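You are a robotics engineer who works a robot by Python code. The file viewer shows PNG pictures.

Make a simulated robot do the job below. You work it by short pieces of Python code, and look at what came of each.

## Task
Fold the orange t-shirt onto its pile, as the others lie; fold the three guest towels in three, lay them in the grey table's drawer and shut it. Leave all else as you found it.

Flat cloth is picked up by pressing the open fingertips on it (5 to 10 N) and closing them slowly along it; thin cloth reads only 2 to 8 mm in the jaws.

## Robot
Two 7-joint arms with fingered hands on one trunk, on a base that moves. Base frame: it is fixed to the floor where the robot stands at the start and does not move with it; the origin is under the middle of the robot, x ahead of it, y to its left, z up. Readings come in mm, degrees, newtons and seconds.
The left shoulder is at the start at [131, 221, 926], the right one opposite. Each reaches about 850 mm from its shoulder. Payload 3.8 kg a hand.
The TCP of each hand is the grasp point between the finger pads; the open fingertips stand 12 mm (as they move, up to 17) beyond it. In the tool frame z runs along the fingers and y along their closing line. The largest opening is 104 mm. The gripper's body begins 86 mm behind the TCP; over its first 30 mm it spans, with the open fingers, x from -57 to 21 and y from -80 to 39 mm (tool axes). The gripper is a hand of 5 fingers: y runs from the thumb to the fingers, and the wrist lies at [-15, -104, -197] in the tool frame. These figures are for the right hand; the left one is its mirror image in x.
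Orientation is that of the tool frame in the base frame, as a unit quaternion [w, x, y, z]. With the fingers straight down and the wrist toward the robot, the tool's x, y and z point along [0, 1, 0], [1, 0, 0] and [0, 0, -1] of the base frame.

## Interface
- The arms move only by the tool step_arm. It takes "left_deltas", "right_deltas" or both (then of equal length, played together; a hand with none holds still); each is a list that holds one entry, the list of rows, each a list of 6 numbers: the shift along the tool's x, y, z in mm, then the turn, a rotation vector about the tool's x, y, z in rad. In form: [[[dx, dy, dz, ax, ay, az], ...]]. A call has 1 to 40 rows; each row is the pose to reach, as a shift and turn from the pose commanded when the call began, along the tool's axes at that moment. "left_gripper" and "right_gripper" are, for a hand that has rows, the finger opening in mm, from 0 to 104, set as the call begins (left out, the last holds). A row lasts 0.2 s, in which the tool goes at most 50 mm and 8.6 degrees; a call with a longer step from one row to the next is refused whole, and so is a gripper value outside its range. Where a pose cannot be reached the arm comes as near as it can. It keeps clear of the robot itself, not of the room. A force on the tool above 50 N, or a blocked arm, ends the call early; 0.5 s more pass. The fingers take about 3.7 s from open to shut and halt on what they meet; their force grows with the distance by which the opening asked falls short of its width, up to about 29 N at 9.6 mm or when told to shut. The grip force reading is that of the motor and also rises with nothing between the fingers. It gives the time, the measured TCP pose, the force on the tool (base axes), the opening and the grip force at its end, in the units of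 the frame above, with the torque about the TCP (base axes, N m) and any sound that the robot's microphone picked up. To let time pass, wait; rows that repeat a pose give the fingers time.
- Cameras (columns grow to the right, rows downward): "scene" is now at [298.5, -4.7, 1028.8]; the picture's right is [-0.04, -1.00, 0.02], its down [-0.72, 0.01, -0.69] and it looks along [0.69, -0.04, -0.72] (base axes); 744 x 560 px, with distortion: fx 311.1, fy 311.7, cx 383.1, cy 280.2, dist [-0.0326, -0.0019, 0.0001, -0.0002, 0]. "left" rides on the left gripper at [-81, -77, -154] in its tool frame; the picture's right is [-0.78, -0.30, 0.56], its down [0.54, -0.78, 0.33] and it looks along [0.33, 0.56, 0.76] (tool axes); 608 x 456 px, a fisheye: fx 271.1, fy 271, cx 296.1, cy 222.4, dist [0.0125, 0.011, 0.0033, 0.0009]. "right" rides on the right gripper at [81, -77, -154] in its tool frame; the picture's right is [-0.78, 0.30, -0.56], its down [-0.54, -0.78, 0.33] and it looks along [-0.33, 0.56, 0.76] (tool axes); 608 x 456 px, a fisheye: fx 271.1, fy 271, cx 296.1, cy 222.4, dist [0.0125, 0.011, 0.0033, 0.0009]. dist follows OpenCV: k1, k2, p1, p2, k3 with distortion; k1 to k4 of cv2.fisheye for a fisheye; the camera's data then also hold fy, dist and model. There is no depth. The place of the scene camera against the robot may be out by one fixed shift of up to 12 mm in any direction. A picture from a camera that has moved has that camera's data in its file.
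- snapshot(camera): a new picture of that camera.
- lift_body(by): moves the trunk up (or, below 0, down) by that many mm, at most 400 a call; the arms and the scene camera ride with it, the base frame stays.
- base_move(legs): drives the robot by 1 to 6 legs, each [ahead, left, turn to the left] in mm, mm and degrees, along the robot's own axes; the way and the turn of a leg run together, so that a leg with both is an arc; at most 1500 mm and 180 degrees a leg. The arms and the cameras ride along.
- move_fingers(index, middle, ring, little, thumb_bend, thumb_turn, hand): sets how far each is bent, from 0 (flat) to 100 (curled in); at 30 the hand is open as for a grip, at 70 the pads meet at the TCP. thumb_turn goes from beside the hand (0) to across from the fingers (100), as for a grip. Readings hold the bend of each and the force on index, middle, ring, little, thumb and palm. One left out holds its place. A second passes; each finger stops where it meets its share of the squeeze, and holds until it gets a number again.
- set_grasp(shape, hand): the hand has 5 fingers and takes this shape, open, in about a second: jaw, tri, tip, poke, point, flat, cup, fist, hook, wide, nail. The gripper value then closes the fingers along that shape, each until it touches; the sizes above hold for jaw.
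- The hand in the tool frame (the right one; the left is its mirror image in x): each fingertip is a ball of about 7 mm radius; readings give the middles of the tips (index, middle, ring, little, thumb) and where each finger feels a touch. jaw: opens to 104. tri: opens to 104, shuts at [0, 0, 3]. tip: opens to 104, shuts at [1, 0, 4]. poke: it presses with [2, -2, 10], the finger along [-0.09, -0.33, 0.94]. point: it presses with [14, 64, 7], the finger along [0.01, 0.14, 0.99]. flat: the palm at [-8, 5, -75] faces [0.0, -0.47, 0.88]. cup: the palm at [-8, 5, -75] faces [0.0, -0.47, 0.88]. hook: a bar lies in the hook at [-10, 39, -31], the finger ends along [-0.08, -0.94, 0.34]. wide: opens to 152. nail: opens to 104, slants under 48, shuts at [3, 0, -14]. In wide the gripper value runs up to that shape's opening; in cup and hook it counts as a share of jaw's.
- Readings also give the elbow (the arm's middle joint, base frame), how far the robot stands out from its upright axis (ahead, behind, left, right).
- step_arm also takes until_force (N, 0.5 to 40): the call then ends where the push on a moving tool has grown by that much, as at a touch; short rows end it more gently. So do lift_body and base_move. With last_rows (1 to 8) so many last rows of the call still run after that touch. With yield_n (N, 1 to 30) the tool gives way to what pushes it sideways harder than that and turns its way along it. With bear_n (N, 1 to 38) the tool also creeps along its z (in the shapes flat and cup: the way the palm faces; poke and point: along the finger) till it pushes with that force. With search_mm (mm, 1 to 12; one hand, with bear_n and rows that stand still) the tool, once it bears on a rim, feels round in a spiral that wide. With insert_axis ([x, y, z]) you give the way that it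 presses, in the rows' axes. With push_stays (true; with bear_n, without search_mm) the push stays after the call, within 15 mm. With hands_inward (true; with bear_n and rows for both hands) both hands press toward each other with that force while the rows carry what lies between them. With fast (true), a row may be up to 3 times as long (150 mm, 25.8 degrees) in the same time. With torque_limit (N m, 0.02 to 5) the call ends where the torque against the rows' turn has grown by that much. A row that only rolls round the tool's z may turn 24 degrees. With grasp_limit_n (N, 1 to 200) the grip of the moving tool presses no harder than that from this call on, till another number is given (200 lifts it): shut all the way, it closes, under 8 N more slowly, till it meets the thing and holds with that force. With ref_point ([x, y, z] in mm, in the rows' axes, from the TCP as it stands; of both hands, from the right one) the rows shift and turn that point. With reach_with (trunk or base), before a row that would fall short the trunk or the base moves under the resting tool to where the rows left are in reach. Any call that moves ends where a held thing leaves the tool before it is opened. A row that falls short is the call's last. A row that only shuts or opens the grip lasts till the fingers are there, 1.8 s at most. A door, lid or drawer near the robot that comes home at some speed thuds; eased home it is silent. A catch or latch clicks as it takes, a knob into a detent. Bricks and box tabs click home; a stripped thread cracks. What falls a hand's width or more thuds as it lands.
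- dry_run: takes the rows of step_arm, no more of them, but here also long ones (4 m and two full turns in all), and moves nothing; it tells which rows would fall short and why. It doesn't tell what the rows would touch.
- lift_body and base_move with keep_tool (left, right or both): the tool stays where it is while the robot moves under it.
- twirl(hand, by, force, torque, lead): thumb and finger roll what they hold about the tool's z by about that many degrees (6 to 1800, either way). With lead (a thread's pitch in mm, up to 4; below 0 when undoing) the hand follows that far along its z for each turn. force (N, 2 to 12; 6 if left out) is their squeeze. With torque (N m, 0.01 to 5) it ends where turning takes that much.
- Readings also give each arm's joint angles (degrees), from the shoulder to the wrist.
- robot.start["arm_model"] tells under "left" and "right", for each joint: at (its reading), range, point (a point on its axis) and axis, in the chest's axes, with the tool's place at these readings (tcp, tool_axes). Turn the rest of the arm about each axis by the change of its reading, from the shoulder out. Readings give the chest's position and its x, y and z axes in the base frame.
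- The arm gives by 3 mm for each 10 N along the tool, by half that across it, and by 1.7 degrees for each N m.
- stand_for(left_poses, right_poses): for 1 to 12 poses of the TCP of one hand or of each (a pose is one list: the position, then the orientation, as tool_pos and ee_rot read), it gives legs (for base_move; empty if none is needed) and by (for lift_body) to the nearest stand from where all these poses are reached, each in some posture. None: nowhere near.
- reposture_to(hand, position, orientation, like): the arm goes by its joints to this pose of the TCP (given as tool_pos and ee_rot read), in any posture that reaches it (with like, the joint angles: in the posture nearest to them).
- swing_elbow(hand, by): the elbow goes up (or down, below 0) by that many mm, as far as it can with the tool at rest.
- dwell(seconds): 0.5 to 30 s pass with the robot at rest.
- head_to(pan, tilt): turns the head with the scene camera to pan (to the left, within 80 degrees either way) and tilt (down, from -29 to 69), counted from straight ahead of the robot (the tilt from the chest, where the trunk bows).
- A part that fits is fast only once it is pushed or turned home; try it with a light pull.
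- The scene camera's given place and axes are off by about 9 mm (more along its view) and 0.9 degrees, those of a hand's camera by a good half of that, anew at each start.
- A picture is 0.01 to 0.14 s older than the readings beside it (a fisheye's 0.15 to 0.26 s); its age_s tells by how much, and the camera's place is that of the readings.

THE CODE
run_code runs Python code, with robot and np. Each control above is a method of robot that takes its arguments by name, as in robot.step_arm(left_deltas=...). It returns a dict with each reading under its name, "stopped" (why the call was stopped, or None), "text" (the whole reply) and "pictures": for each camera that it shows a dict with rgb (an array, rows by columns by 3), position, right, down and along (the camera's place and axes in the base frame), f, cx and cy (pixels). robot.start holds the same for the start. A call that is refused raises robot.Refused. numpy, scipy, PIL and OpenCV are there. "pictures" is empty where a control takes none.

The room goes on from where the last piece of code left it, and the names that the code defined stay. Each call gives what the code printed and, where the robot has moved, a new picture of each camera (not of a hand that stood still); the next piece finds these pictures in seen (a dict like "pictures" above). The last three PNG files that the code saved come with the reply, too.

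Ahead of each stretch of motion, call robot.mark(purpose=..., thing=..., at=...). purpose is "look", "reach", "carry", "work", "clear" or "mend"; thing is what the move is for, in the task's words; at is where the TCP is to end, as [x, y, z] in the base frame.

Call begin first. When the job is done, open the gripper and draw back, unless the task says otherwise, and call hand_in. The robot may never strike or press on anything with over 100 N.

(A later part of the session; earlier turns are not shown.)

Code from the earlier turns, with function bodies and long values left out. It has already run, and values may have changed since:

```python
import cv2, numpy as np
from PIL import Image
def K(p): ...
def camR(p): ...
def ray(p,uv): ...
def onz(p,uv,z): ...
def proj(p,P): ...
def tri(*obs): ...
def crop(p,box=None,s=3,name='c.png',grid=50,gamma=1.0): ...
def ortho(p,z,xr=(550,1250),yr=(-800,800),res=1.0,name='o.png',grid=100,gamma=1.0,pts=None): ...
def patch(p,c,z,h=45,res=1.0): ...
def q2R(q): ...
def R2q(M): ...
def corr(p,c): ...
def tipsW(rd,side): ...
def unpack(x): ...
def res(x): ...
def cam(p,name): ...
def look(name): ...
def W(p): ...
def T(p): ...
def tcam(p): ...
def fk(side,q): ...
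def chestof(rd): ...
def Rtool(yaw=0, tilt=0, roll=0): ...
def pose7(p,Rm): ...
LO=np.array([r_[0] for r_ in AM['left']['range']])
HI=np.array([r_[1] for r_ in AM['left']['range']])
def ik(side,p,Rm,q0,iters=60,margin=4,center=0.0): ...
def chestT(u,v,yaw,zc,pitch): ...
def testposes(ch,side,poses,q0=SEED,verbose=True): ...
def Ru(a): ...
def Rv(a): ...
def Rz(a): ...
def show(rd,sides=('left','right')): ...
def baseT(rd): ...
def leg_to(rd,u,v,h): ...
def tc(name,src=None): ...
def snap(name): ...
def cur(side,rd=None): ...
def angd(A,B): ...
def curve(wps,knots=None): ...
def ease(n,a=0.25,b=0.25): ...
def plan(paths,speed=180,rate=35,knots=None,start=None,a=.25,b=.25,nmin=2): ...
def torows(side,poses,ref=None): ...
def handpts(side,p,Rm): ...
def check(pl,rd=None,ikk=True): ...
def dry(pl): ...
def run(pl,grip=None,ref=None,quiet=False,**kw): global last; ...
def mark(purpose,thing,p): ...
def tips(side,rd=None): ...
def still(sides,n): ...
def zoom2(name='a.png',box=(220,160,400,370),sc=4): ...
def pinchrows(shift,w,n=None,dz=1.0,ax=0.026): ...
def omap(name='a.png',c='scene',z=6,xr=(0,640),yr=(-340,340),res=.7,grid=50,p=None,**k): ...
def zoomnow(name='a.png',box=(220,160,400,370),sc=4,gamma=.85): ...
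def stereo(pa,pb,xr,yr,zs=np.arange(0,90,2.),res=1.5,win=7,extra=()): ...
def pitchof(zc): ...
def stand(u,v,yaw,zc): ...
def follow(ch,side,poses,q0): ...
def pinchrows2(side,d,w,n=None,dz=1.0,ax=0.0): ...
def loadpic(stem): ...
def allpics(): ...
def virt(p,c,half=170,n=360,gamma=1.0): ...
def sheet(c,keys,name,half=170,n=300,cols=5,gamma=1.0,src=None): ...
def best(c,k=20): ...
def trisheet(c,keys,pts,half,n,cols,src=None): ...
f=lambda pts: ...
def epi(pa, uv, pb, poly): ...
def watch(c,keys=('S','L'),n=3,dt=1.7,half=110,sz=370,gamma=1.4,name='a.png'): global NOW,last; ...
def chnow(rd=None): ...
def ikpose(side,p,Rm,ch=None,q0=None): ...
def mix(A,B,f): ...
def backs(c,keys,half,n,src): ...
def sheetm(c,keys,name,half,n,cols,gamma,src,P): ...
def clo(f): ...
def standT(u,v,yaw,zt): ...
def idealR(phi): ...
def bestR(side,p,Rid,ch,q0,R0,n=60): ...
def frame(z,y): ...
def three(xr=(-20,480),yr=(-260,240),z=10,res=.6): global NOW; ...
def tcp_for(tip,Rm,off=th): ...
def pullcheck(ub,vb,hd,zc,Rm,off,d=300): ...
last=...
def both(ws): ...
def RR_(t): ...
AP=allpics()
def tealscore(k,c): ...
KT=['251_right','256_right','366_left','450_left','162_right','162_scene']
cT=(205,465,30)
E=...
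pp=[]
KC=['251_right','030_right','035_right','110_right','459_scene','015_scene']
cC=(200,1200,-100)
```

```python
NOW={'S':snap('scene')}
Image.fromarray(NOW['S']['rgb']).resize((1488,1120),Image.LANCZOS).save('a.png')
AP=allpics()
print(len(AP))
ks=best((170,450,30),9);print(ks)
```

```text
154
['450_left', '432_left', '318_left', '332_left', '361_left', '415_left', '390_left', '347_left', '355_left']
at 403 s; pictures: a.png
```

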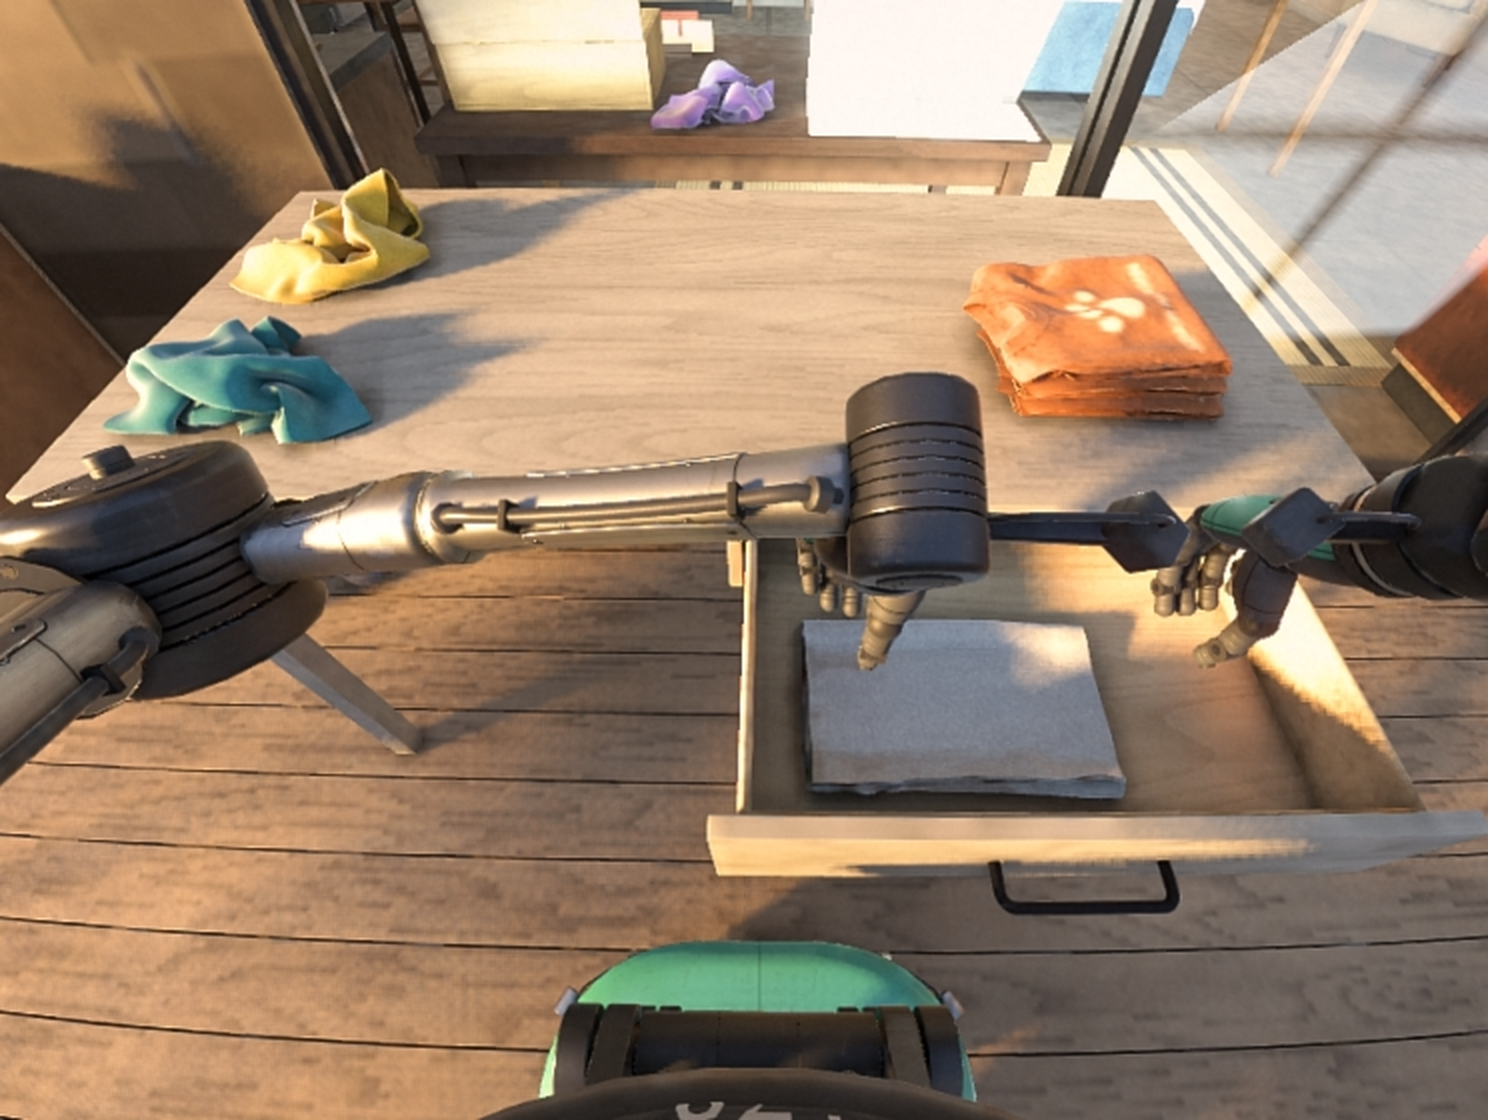

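```python
P1=np.array([101,341,8.]);P2=np.array([229,544,40.])
sc=[k for k in AP if 'scene' in k]
print([ (k,np.round(AP[k]['position']).astype(int).tolist()) for k in sc][::3])
print([(k,np.round(AP[k]['position']).astype(int).tolist()) for k in best((170,450,30),12)])
qL=last['left_joint angles'];qR=last['right_joint angles']
for (bu,bv,bh) in [(-360,400,-20),(-360,450,-25),(-360,450,-10),(-360,400,0),(-360,500,-30),(-330,450,0),(-300,400,0),(-360,350,0)]:
    ch=standT(bu,bv,bh,344)
    o=[]
    for sd,p,Rm,q in (('right',(108,352,12),Rtool(-55,0),qR),('left',(222,532,45),Rtool(-35,0),qL)):
        e,q2,el=ikpose(sd,p,Rm,ch,q);o.append((round(e),np.round(q2).astype(int).tolist(),np.round(el).astype(int).tolist()))
    print(bu,bv,bh,o)
print(LO,HI)
```

```text
[('000_scene', [-359, -96, 228]), ('007_scene', [-606, -214, 707]), ('017_scene', [-32, -2, 372]), ('115_scene', [-179, -351, 456]), ('162_scene', [-173, -30, 616]), ('459_scene', [-389, -72, 441])]
[('450_left', [-9, 364, 300]), ('432_left', [-19, 279, 285]), ('318_left', [170, 118, 221]), ('332_left', [61, 101, 196]), ('361_left', [18, 99, 165]), ('415_left', [-5, 99, 148]), ('390_left', [53, 96, 202]), ('347_left', [70, 73, 176]), ('355_left', [9, 104, 207]), ('256_right', [209, 45, 175]), ('422_left', [-46, 142, 251]), ('311_left', [207, 50, 202])]
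-360 400 -20 [(0, [80, -6, -94, 81, 41, -105, 120], [-114, 138, 246]), (0, [64, 81, -70, 112, 66, -44, 23], [-80, 836, 307])]
-360 450 -25 [(0, [74, -3, -89, 83, 32, -105, 111], [-149, 157, 223]), (0, [64, 82, -70, 116, 60, -46, 33], [-47, 863, 310])]
-360 450 -10 [(0, [86, 15, -99, 97, 48, -103, 128], [-80, 127, 273]), (0, [70, 56, -72, 103, 60, -54, 24], [-68, 854, 261])]
-360 400 0 [(0, [92, 18, -105, 100, 57, -103, 139], [-26, 118, 299]), (0, [73, 47, -73, 94, 66, -53, 12], [-108, 815, 253])]
-360 500 -30 [(0, [67, -2, -81, 83, 21, -104, 100], [-191, 190, 194]), (0, [63, 83, -70, 118, 55, -49, 42], [-13, 885, 310])]
-330 450 0 [(0, [91, 28, -105, 112, 54, -105, 141], [-13, 116, 299]), (0, [72, 44, -74, 101, 58, -56, 23], [-70, 854, 247])]
-300 400 0 [(0, [95, 18, -110, 111, 62, -104, 151], [35, 117, 316]), (0, [70, 55, -74, 109, 61, -54, 21], [-79, 845, 258])]
-360 350 0 [(0, [92, 8, -105, 91, 60, -104, 140], [-20, 117, 299]), (0, [72, 53, -71, 94, 71, -52, 5], [-128, 787, 259])]
[ -66.  -23. -147.    2. -164. -115. -172.] [170. 147. 147. 144. 164. 115. 172.]
at 403 s; pictures: none, as the robot has not moved
```

```python
E=[(101,341,8),(141,373,22),(156,402,57),(159,458,35),(216,518,56),(229,544,40)]
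src=dict(AP);src['now']=NOW['S']
sheetm((170,480,30),['450_left','432_left','318_left','162_scene','007_scene','now'],'a.png',210,500,3,.8,src,E)
omap('b.png',p=AP['450_left'],z=25,xr=(0,400),yr=(280,720),res=.45)
```

```text
at 403 s; pictures: a.png, b.png
```

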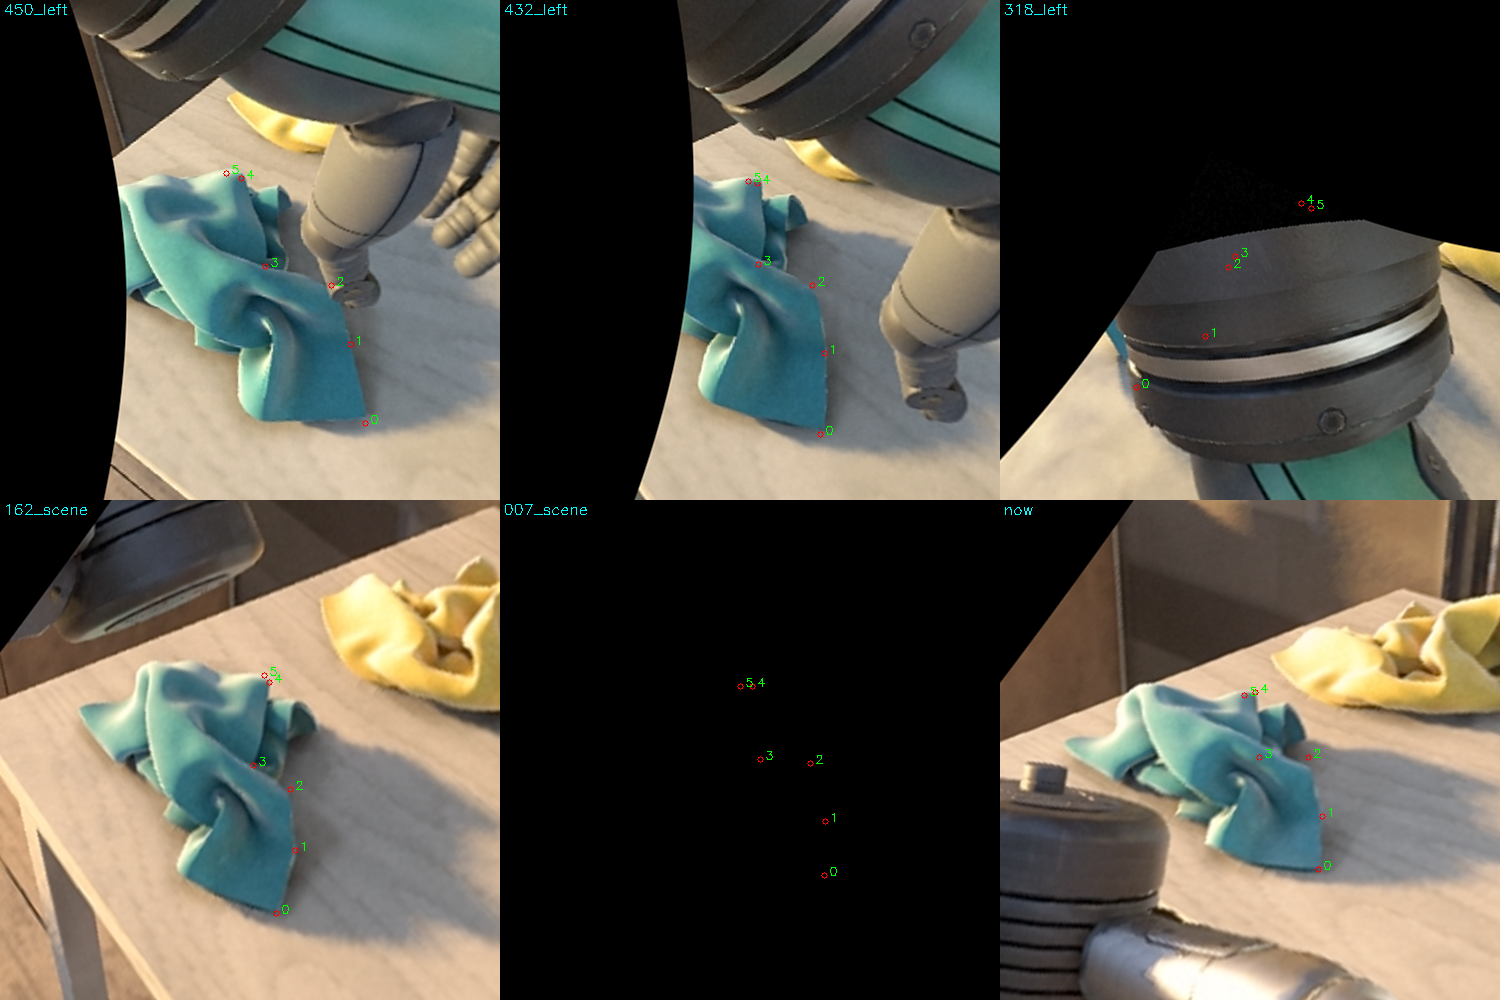

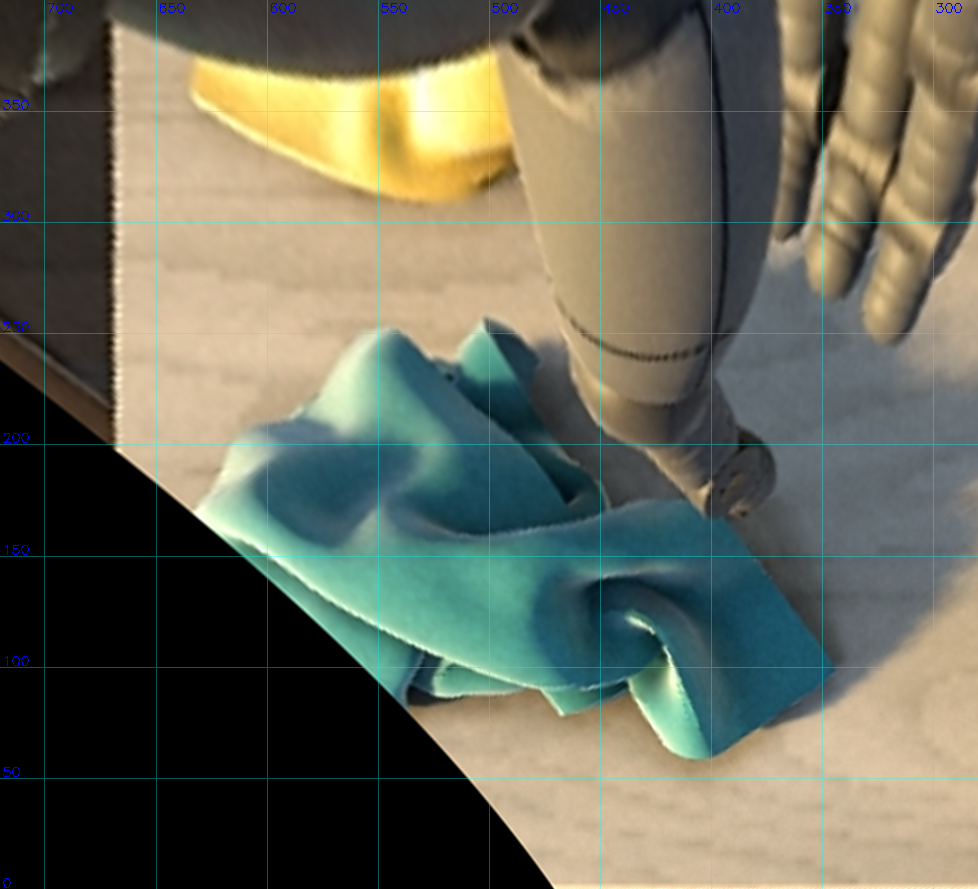

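```python
lg=leg_to(last,-360,430,-20);print(lg)
mark('reach','teal guest towel',(-28,230,62))
last=robot.base_move(legs=[lg]);show(last,('left','right'));print(baseT(last))
NOW={'S':snap('scene'),'L':snap('left'),'R':snap('right')}
V1=dict(NOW)
sheetm((170,480,30),['S','L','R'],'a.png',210,500,3,.8,NOW,E)
```

```text
[100.24754269570879, 529.0031880820533, -20.02]
t 406.6 stopped None base [335.0, 517.2, -23.2] trunk [-216.0, 240.0] chest [-344.3  422.8  344.2] pitch 8.7 out [440.0, 370.0, 340.0, 580.0]
  left [-27.1 233.   61.9] F [ 0.2  0.  -0.3] w 31.4 g 0.1 ff [0.1, 0.0, 0.1, 0.1, 0.0, 0.0] q [  72   15  -80  116   40 -102   84] elb [ 28 576 213]
  right [-105.4   13.8   57.8] F [-0.   0.1 -0.3] w 31.0 g 0.1 ff [0.0, 0.0, 0.0, 0.0, 0.1, 0.0] q [ 51  98 -58 137  62 -55  48] elb [-478  -76  361]
[-354.7  426.8  -19.3]
at 407 s; pictures: scene, right, left, a.png
```

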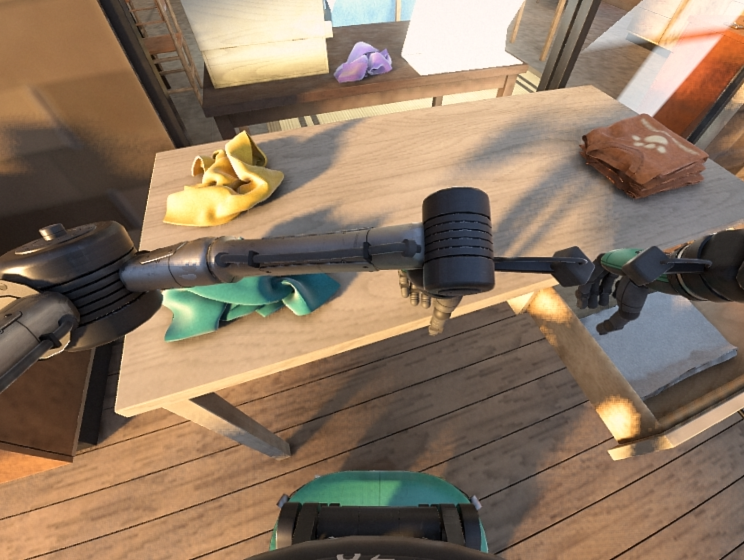

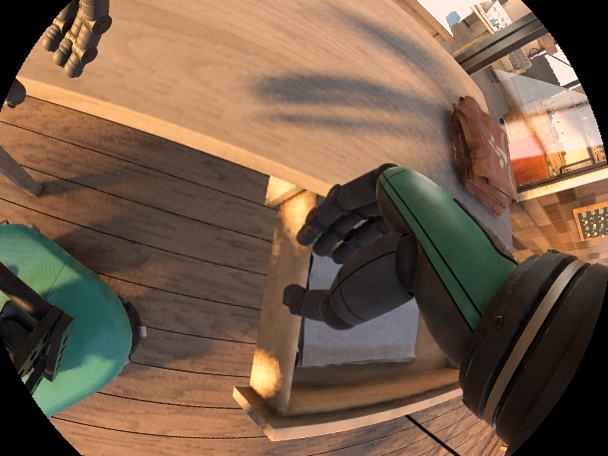

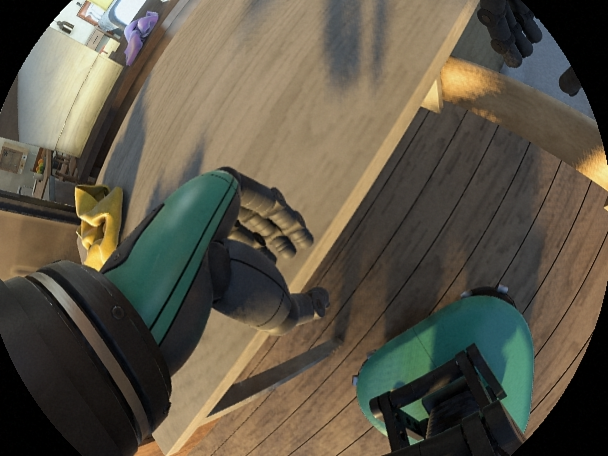

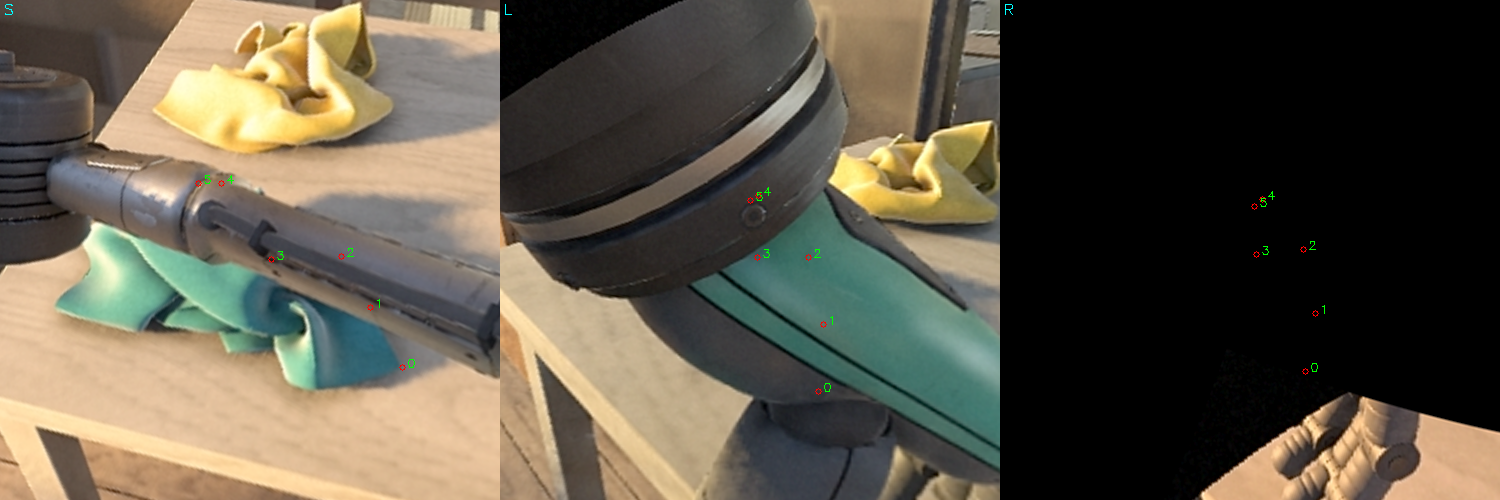

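```python
show(last,('left','right'))
def campos(side,p,Rm): return np.array(p,float)+Rm@np.array([81 if side=='right' else -81,-77,-154.])
def camgap(pl): return min(np.linalg.norm(campos('left',*a)-campos('right',*b)) for a,b in zip(pl['left'],pl['right']))
pl=plan({'left':[((70,380,135),Rtool(-30,-5)),((215,528,145),Rtool(-35,0))],'right':[((-10,160,95),Rtool(-32,-5)),((85,325,85),Rtool(-50,0))]},speed=220)
check(pl);dry(pl);print(camgap(pl))
```

```text
t 406.6 stopped None base [335.0, 517.2, -23.2] trunk [-216.0, 240.0] chest [-344.3  422.8  344.2] pitch 8.7 out [440.0, 370.0, 340.0, 580.0]
  left [-27.1 233.   61.9] F [ 0.2  0.  -0.3] w 31.4 g 0.1 ff [0.1, 0.0, 0.1, 0.1, 0.0, 0.0] q [  72   15  -80  116   40 -102   84] elb [ 28 576 213]
  right [-105.4   13.8   57.8] F [-0.   0.1 -0.3] w 31.0 g 0.1 ff [0.0, 0.0, 0.0, 0.0, 0.1, 0.0] q [ 51  98 -58 137  62 -55  48] elb [-478  -76  361]
left rows 12 body zmin 106 ikerr 0 elbow zmin 216 qend [ 69  78 -57 118  72 -62  25]
right rows 12 body zmin 99 ikerr 0 elbow zmin 207 qend [  82    9  -85  102   40 -114  113]
every row is in reach
left fingertips at the last pose, as now bent (base frame): [[923.0, 560.0, 940.0], [935.0, 573.0, 940.0], [945.0, 586.0, 944.0], [955.0, 596.0, 956.0], [892.0, 593.0, 941.0]]
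right fingertips at the last pose, as now bent (base frame): [[785.0, 371.0, 881.0], [771.0, 360.0, 881.0], [758.0, 350.0, 884.0], [747.0, 340.0, 897.0], [753.0, 404.0, 882.0]]
76.37736385512933
at 407 s; pictures: scene
```

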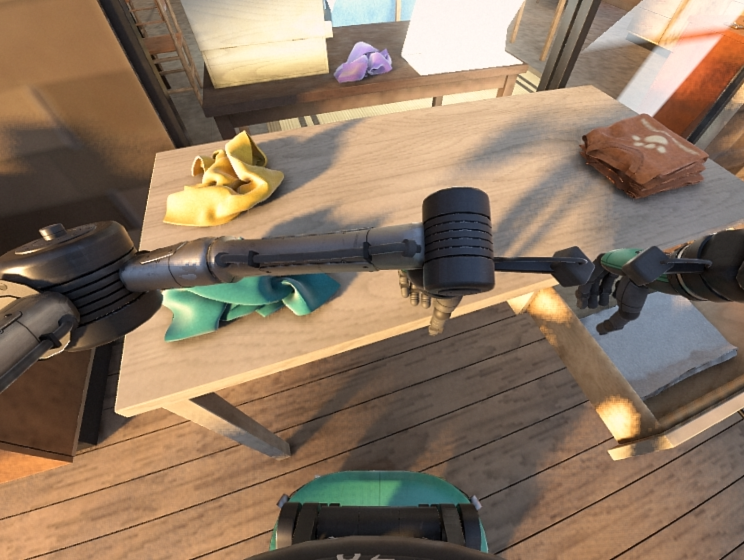

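```python
pl=plan({'left':[((70,380,135),Rtool(-30,-3)),((215,528,140),Rtool(-35,3))],'right':[((-10,160,90),Rtool(-28,0)),((92,325,75),Rtool(-45,10))]},speed=220)
check(pl);print(camgap(pl))
mark('reach','teal guest towel',(215,528,140))
run(pl,grip={'left':40,'right':34})
NOW={'S':snap('scene'),'L':snap('left'),'R':snap('right')}
V2=dict(NOW)
sheetm((170,480,30),['S','L','R'],'a.png',190,600,3,.8,NOW,E)
```

```text
left rows 12 body zmin 106 ikerr 0 elbow zmin 216 qend [ 68  81 -58 120  70 -56  26]
right rows 12 body zmin 99 ikerr 0 elbow zmin 189 qend [  82    8  -91  104   31 -113  112]
76.43654996309539
t 409.9 stopped None base [335.0, 517.1, -23.2] trunk [-216.0, 240.0] chest [-344.4  422.2  343.8] pitch 8.8 out [570.0, 370.0, 580.0, 350.0]
  left [214.3 527.  139.7] F [-0.1  0.3 -0.1] w 39.3 g 0.0 ff [0.0, 0.1, 0.1, 0.0, 0.1, 0.0] q [ 67  81 -58 120  70 -56  26] elb [-75 863 314]
  right [ 92.  324.8  76.5] F [-0.4  0.3  0. ] w 34.0 g 0.0 ff [0.1, 0.1, 0.0, 0.0, 0.0, 0.1] q [  78    8  -87  104   26 -115  108] elb [-125  101  235]
   left off [-0.7 -1.  -0.3] ang 0.1
   right off [ 0.  -0.2  1.5] ang 0.2
at 410 s; pictures: scene, right, left, a.png
```

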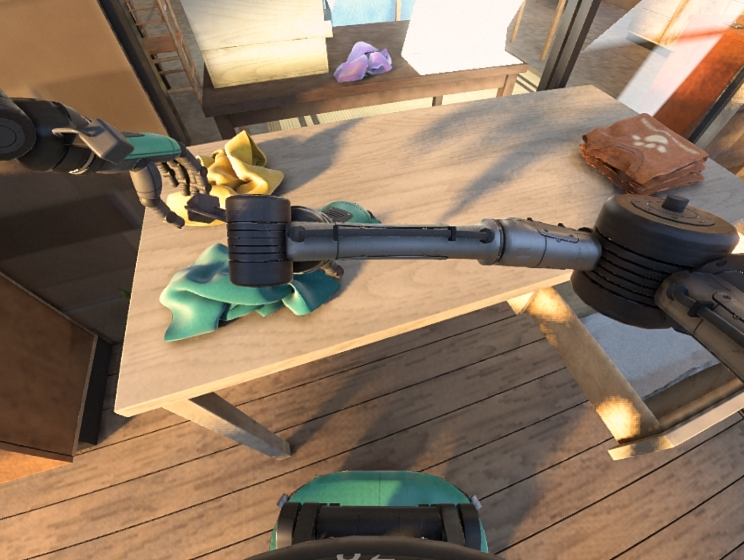

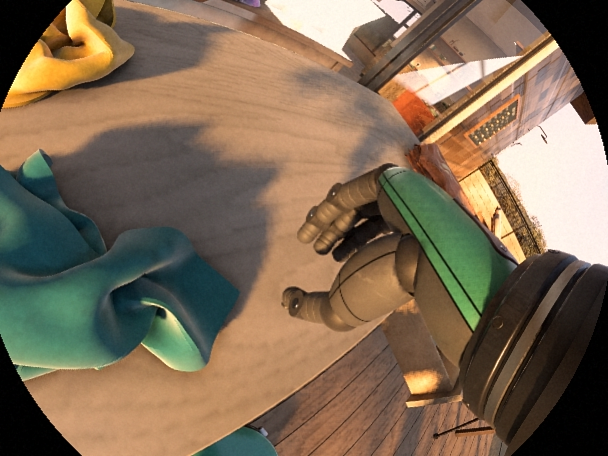

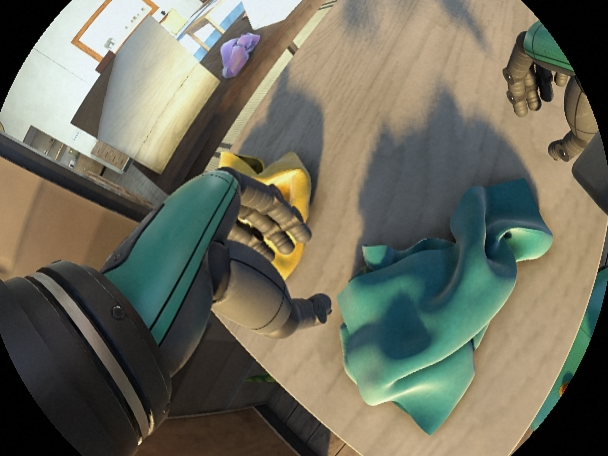

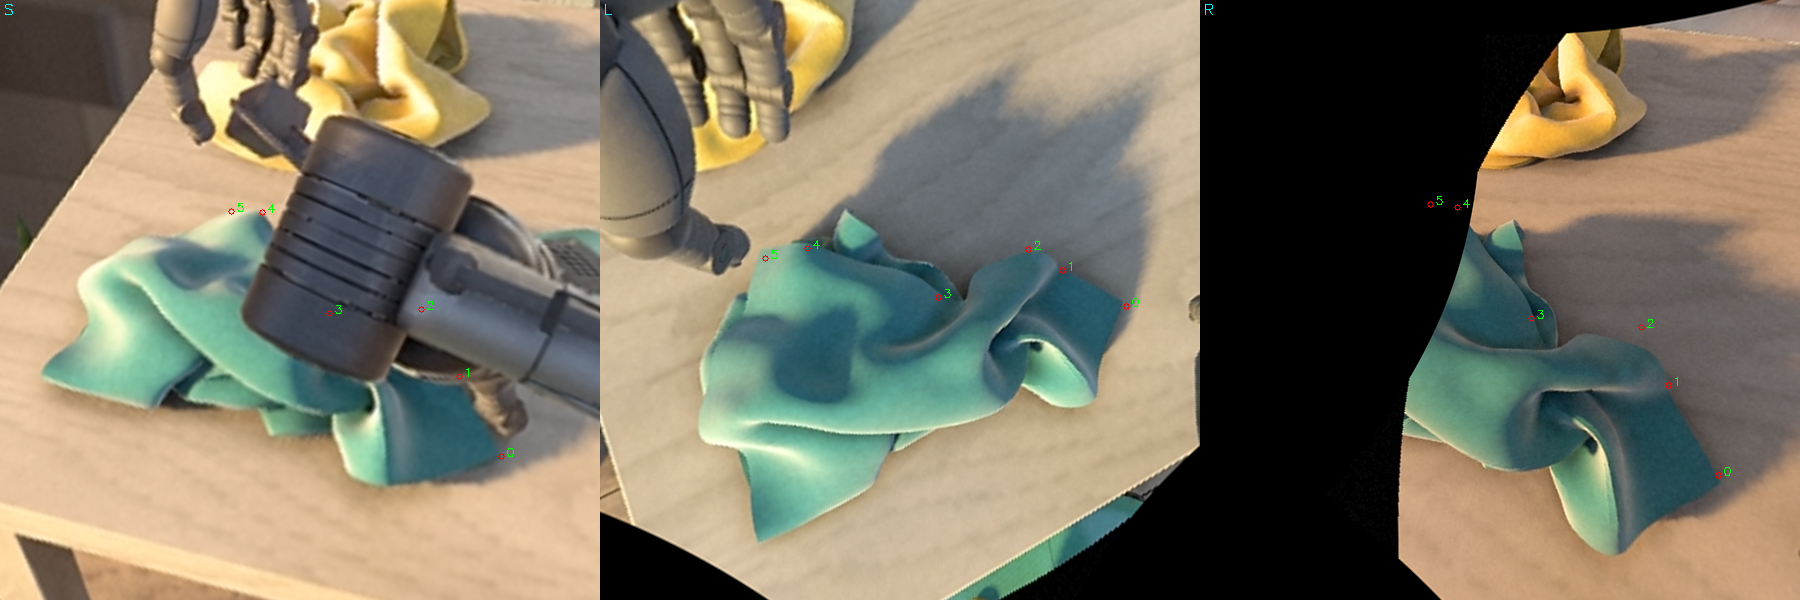

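```python
src=dict(AP);src.update({'L2':V2['L'],'R2':V2['R'],'S2':V2['S'],'S1':V1['S']})
k2=['L2','S2','450_left','432_left','162_scene','R2']
sheet((215,540,40),k2,'a.png',85,520,3,.8,src)
k1=['L2','R2','450_left','432_left','S2','162_scene']
sheet((110,385,15),k1,'b.png',85,520,3,.65,src)
omap('c.png',p=V2['L'],z=35,xr=(20,320),yr=(300,690),res=.33)
```

```text
at 410 s; pictures: a.png, b.png, c.png
```

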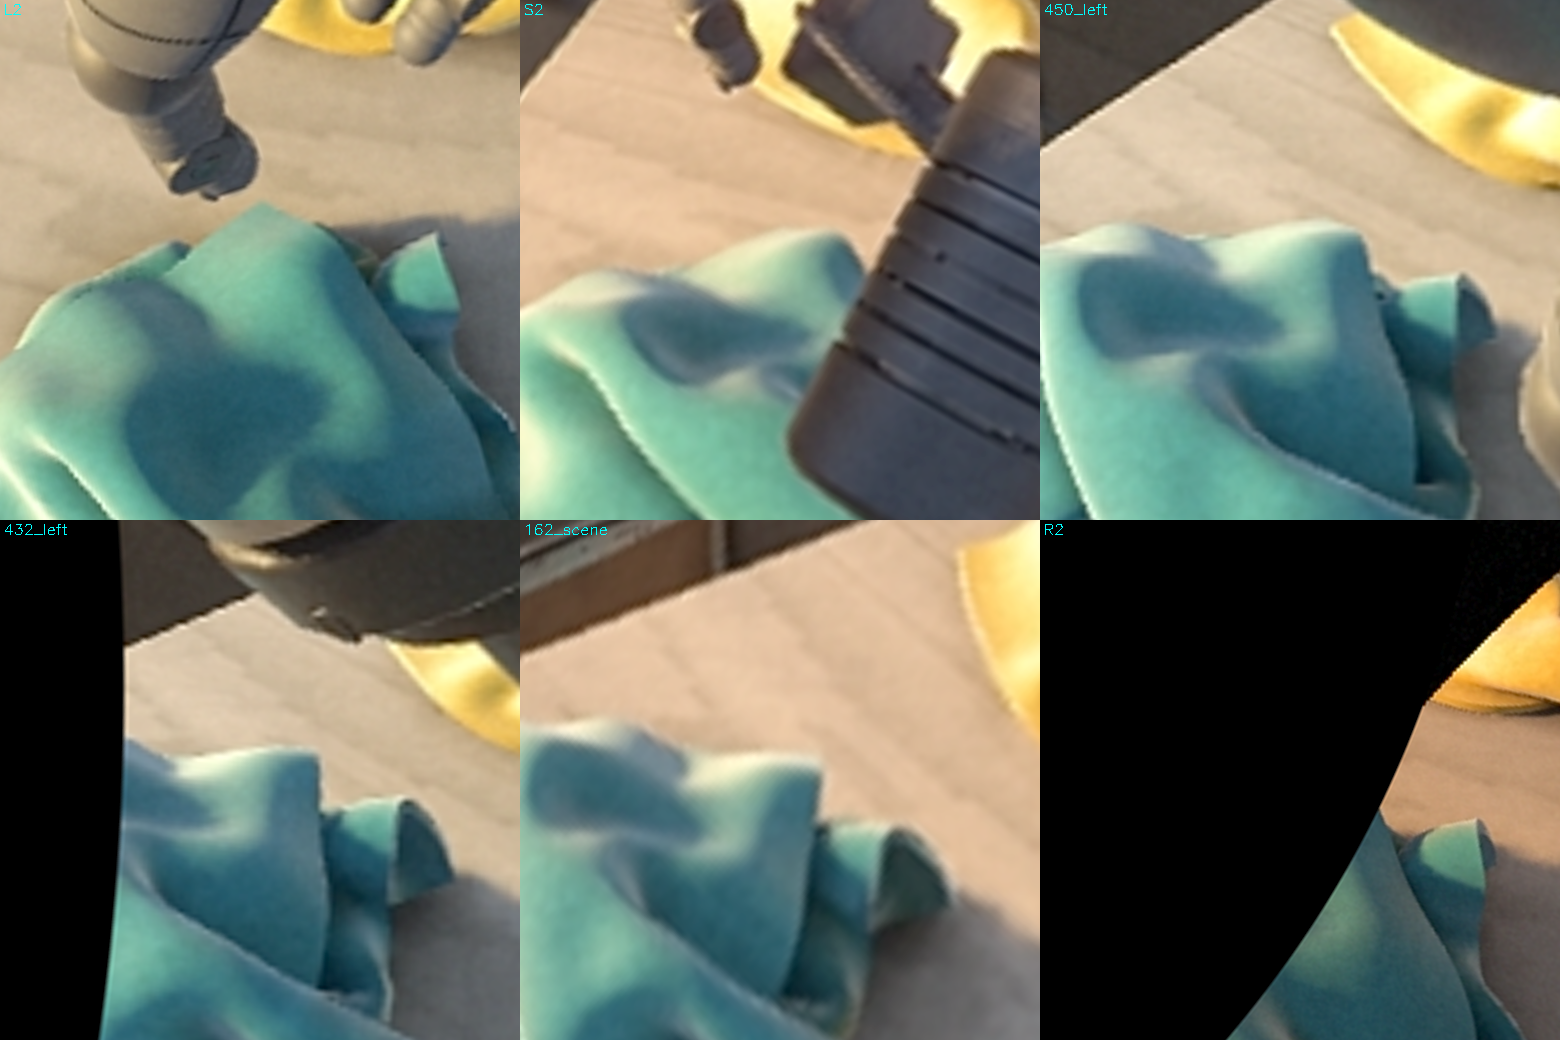

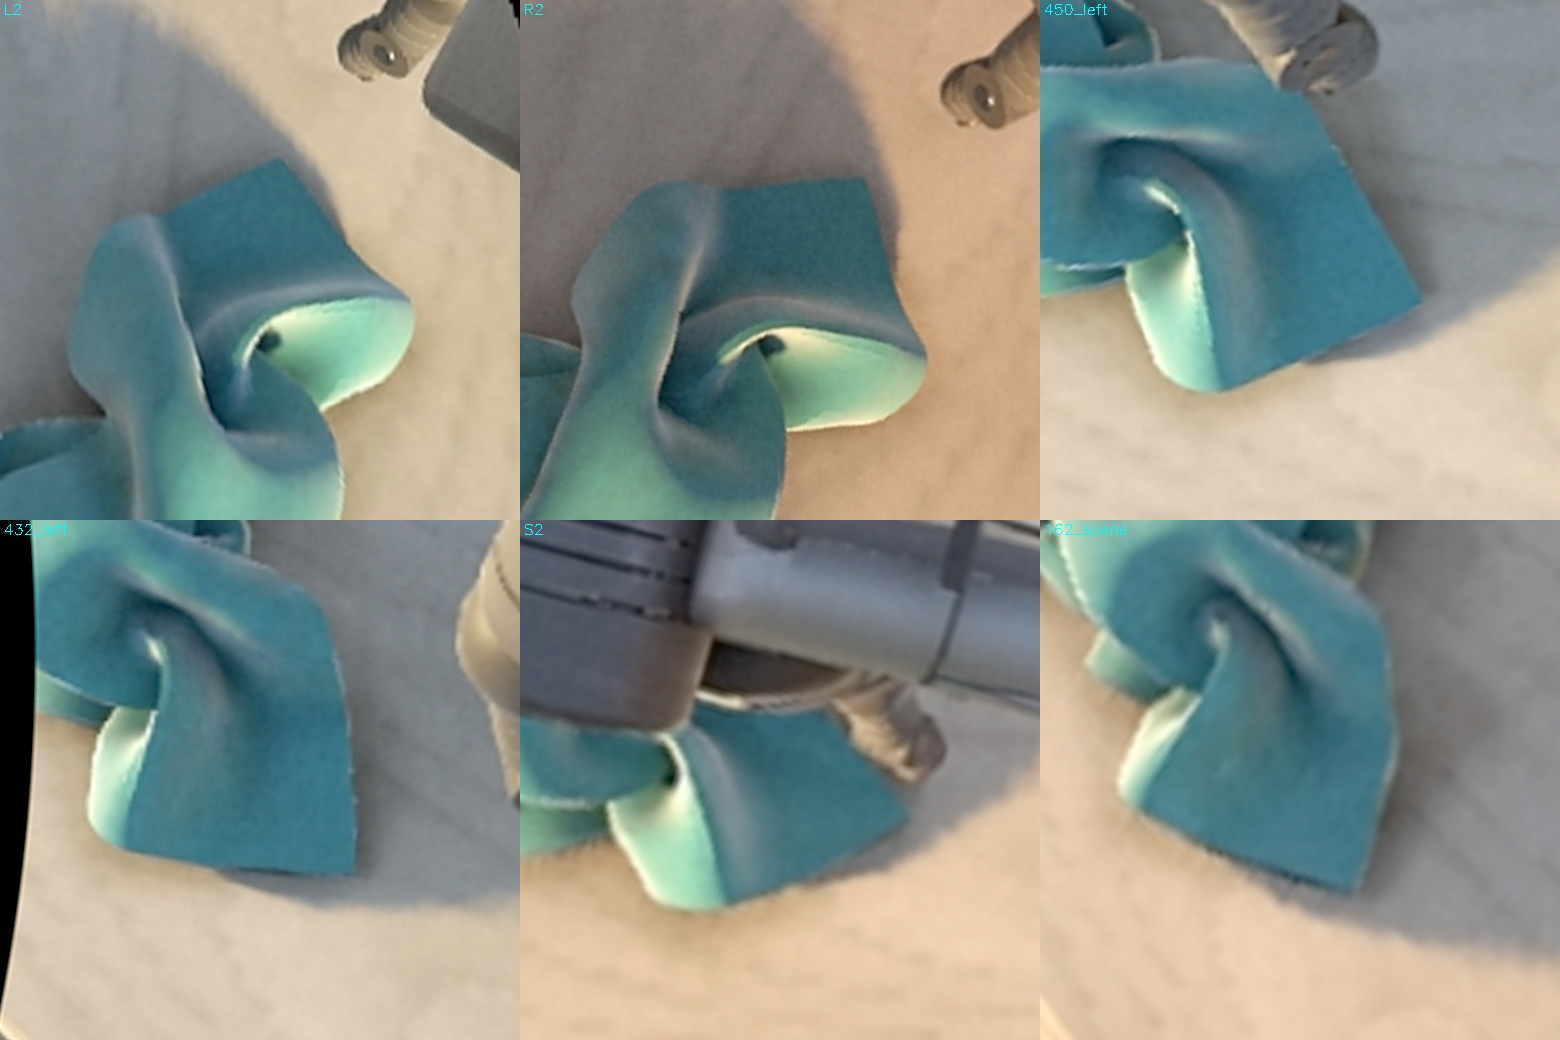

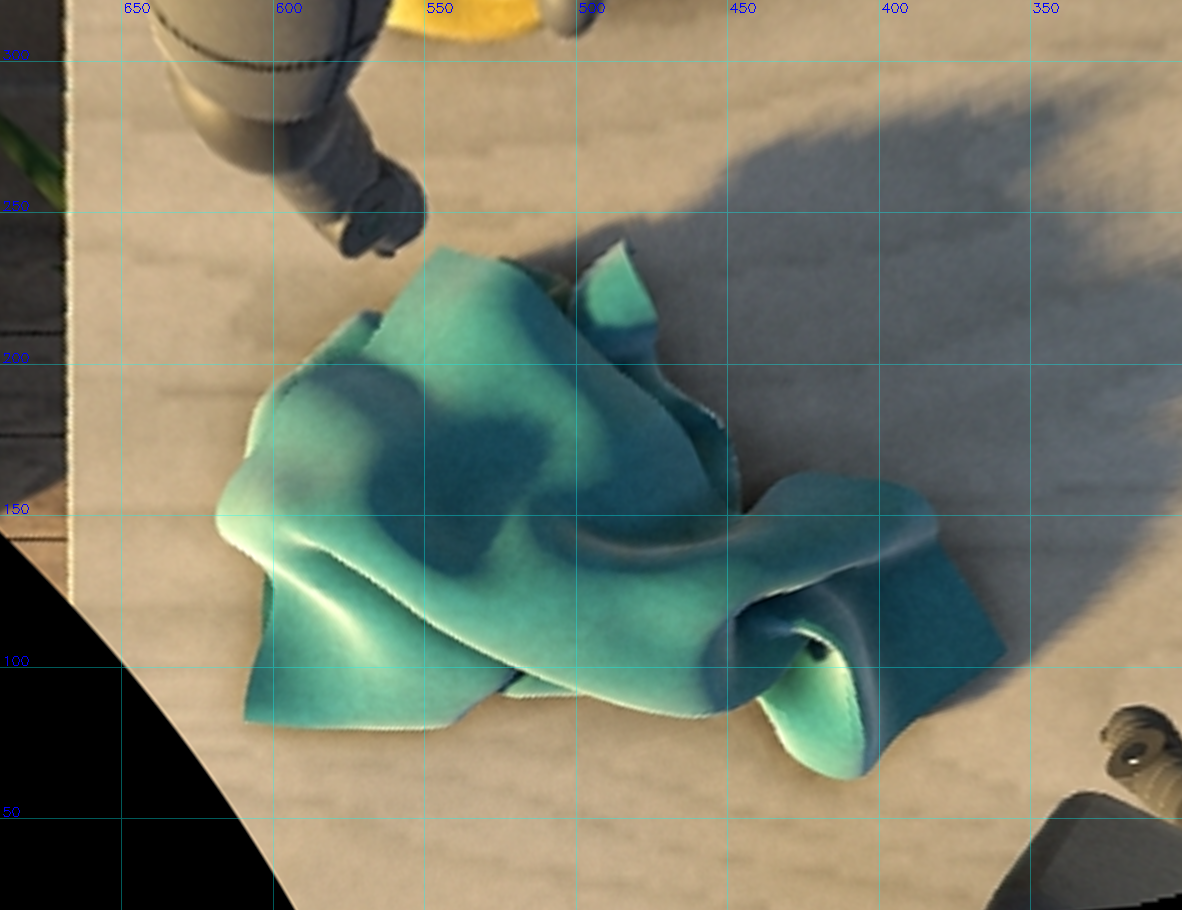

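```python
c1=(110,385,15);c2=(215,540,40)
print('P1',trisheet(c1,k1,[(279,158),(864,178),(1421,302),(355,873)],85,520,3,src))
print('P1 L2,R2',trisheet(c1,k1,[(279,158),(864,178)],85,520,3,src))
print('P1 +S',trisheet(c1,k1,[(279,158),(864,178),(1421,302),(355,873),(908,818),(1357,891)],85,520,3,src))
def bk(c,k,xy,half=85,n=520): return virt(src[k],c,half,n)[1](xy[0]%n,xy[1]%n)
# short edge from P1, epipolar matches L2/R2 with 432_left
poly=[bk(c1,'432_left',q) for q in [(355,873),(355,800),(345,700),(325,610),(305,585),(260,565),(200,535)]]
for k,q in [('R2',(800,181)),('R2',(725,189)),('R2',(680,180)),('R2',(640,195)),('L2',(220,187)),('L2',(162,217))]:
    print('short',k,q,epi(src[k],bk(c1,k,q),src['432_left'],poly))
poly=[bk(c1,'432_left',q) for q in [(355,873),(240,866),(125,848),(100,835),(88,800)]]
for k,q in [('R2',(885,250)),('R2',(903,310)),('R2',(926,360))]:
    print('long',k,q,epi(src[k],bk(c1,k,q),src['432_left'],poly))
# P2
for kk,pl_ in [('432_left',[(180,757),(230,752),(275,747),(318,755),(322,800)]),('162_scene',[(690,760),(740,753),(790,757),(820,767)]),('450_left',[(1225,238),(1270,228),(1320,221),(1358,230),(1372,270)]),('S2',[(690,268),(740,242),(790,230),(835,233),(860,265)])]:
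    poly=[bk(c2,kk,q) for q in pl_]
    print('P2',kk,epi(src['L2'],bk(c2,'L2',(263,203)),src[kk],poly))
poly=[bk(c2,'432_left',q) for q in [(275,747),(318,755),(322,800),(327,900),(322,985)]]
for q in [(300,220),(335,238),(370,290),(420,365),(465,420)]:
    print('edge',q,epi(src['L2'],bk(c2,'L2',q),src['432_left'],poly))
poly=[bk(c2,'S2',q) for q in [(640,275),(690,268),(740,242),(790,230)]]
for q in [(230,225),(195,255)]:
    print('long',q,epi(src['L2'],bk(c2,'L2',q),src['S2'],poly))
print('P4',trisheet(c2,k2,[(437,233),(1460,273),(402,798),(1478,820)],85,520,3,src))
```

```text
P1 (array([102.6, 342.7,  10.9]), [2.8, 5.3, 1.5, 2.0])
P1 L2,R2 (array([105.7, 299.2, -63.2]), [0.1, 0.1])
P1 +S (array([102.7, 342.1,   8.4]), [2.6, 5.2, 2.4, 2.5, 1.9, 1.0])
short R2 (800, 181) (array([118.1, 351.1,   6.7]), [0.0, 0.0])
short R2 (725, 189) (array([138.6, 368.9,  13.7]), [0.1, 0.1])
short R2 (680, 180) (array([120. , 409.5,  98.3]), [0.0, 0.0])
short R2 (640, 195) (array([156.3, 389.9,  30.4]), [0.0, 0.0])
short L2 (220, 187) (array([125. , 357. ,  12.2]), [0.0, 0.0])
short L2 (162, 217) (array([133.8, 405.2,  81.7]), [0.0, 0.0])
long R2 (885, 250) (array([ 80.2, 368.5,  18.6]), [0.2, 0.2])
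long R2 (903, 310) (array([ 67.4, 387. ,  23.4]), [0.2, 0.2])
long R2 (926, 360) (array([ 56.7, 401.5,  33. ]), [0.0, 0.0])
P2 432_left (array([235.5, 543.6,  40.3]), [0.1, 0.1])
P2 162_scene (array([236.6, 544.7,  33.6]), [2.1, 2.1])
P2 450_left (array([235.9, 543.7,  39.6]), [0.0, 0.0])
P2 S2 (array([240.3, 544.7,  31.1]), [0.0, 0.0])
edge (300, 220) (array([227.1, 529.5,  50.2]), [0.0, 0.0])
edge (335, 238) (array([218.8, 517.2,  59.4]), [0.0, 0.0])
edge (370, 290) (array([196.6, 504.5,  77.2]), [0.0, 0.0])
edge (420, 365) (array([190.5, 483.7,  43.1]), [0.1, 0.1])
edge (465, 420) (array([175.4, 468.8,  47.3]), [0.1, 0.1])
long (230, 225) (array([227.3, 553.3,  35.2]), [0.1, 0.1])
long (195, 255) (array([213. , 561.7,  37. ]), [0.1, 0.1])
P4 (array([225.2, 485.8,  54.4]), [4.6, 2.5, 2.2, 8.5])
at 410 s; pictures: none, as the robot has not moved
```

```python
RLp=Rtool(-35,-30);RRp=Rtool(-53,-5)
pl=plan({'left':[((226,524,82),Rtool(-35,-25)),((212,533.5,45),RLp)],'right':[((119,362,42),Rtool(-52,-2)),((120.8,371.7,17),RRp)]},speed=110,rate=30,b=.4)
check(pl);dry(pl);print(camgap(pl))
```

```text
left rows 9 body zmin 56 ikerr 0 elbow zmin 265 qend [ 71  57 -65  92  74 -85  16]
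right rows 9 body zmin 61 ikerr 0 elbow zmin 217 qend [  73   -2  -84   82   34 -106  111]
every row is in reach
left fingertips at the last pose, as now bent (base frame): [[921.0, 567.0, 827.0], [932.0, 580.0, 827.0], [944.0, 592.0, 831.0], [959.0, 598.0, 840.0], [888.0, 601.0, 856.0]]
right fingertips at the last pose, as now bent (base frame): [[824.0, 413.0, 809.0], [810.0, 404.0, 809.0], [797.0, 394.0, 812.0], [785.0, 384.0, 825.0], [792.0, 450.0, 815.0]]
48.80138242257221
at 410 s; pictures: scene
```

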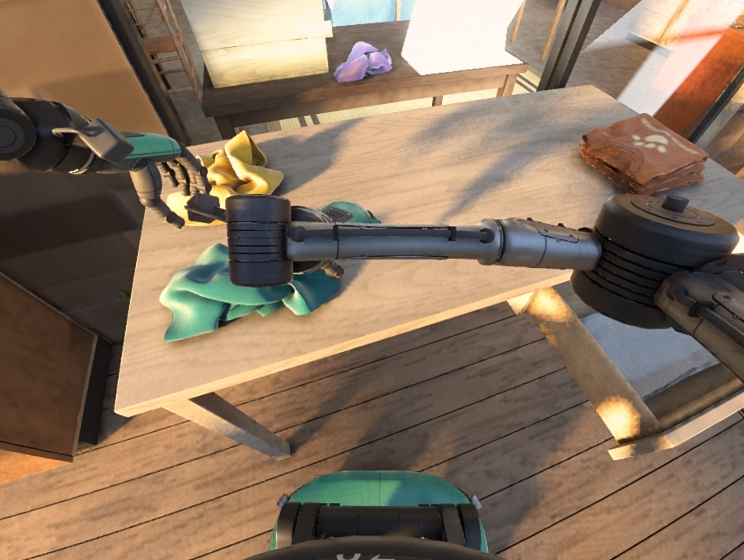

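```python
RLp=Rtool(-35,-30,-16);RRp=Rtool(-50,-4,6)
pl=plan({'left':[((226,524,82),Rtool(-35,-23,-14)),((212,533.5,46),RLp)],'right':[((119,362,42),Rtool(-49,0,6)),((120.8,371.7,17),RRp)]},speed=110,rate=30,b=.4)
check(pl);print(camgap(pl))
for sd in pl:
    p,Rm=pl[sd][-1];p0,R0=cur(sd);t=(np.array(tips(sd))-p0)@R0@Rm.T+p
    print(sd,campos(sd,p,Rm).round(),'\n',t.round())
print([round(np.linalg.norm(campos('left',*a)-campos('right',*b))) for a,b in zip(pl['left'],pl['right'])])
```

```text
left rows 10 body zmin 43 ikerr 0 elbow zmin 264 qend [ 69  59 -63  86  87 -81  16]
right rows 10 body zmin 57 ikerr 0 elbow zmin 209 qend [  72    2  -84   89   31 -102  113]
95.82572017910003
left [207. 494. 232.] 
 [[226. 516.  31.]
 [234. 530.  26.]
 [243. 545.  25.]
 [257. 555.  31.]
 [191. 548.  57.]]
right [128. 463. 184.] 
 [[140. 357.  12.]
 [128. 347.  10.]
 [116. 336.  11.]
 [104. 324.  24.]
 [105. 391.  16.]]
[96, 97, 98, 100, 102, 106, 107, 103, 99, 97]
at 410 s; pictures: none, as the robot has not moved
```

```python
mark('reach','teal guest towel',(212,533.5,46))
run(pl)
NOW={'S':snap('scene'),'L':snap('left'),'R':snap('right')}
V3=dict(NOW)
a=np.hstack([virt(NOW[k],(218,530,42),75,520,.8)[0] for k in 'LRS']);b=np.hstack([virt(NOW[k],(120,370,15),75,520,.7)[0] for k in 'LRS'])
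Image.fromarray(np.vstack([a,b])).save('a.png')
```

```text
t 412.9 stopped None base [335.0, 517.1, -23.2] trunk [-216.0, 240.0] chest [-344.5  422.3  344.2] pitch 8.7 out [590.0, 370.0, 530.0, 350.0]
  left [212.9 534.   46.9] F [ 0.  -0.1 -0.2] w 39.3 g 0.1 ff [0.0, 0.0, 0.0, 0.1, 0.1, 0.0] q [ 70  59 -63  86  87 -81  16] elb [ -6 790 266]
  right [121.6 371.5  16.2] F [-0.2  0.1 -0.1] w 34.0 g 0.1 ff [0.1, 0.1, 0.0, 0.0, 0.1, 0.0] q [  71    2  -83   89   28 -103  112] elb [-129  133  204]
   left off [0.9 0.5 0.9] ang 0.3
   right off [ 0.8 -0.2 -0.8] ang 0.3
at 413 s; pictures: scene, right, left, a.png
```

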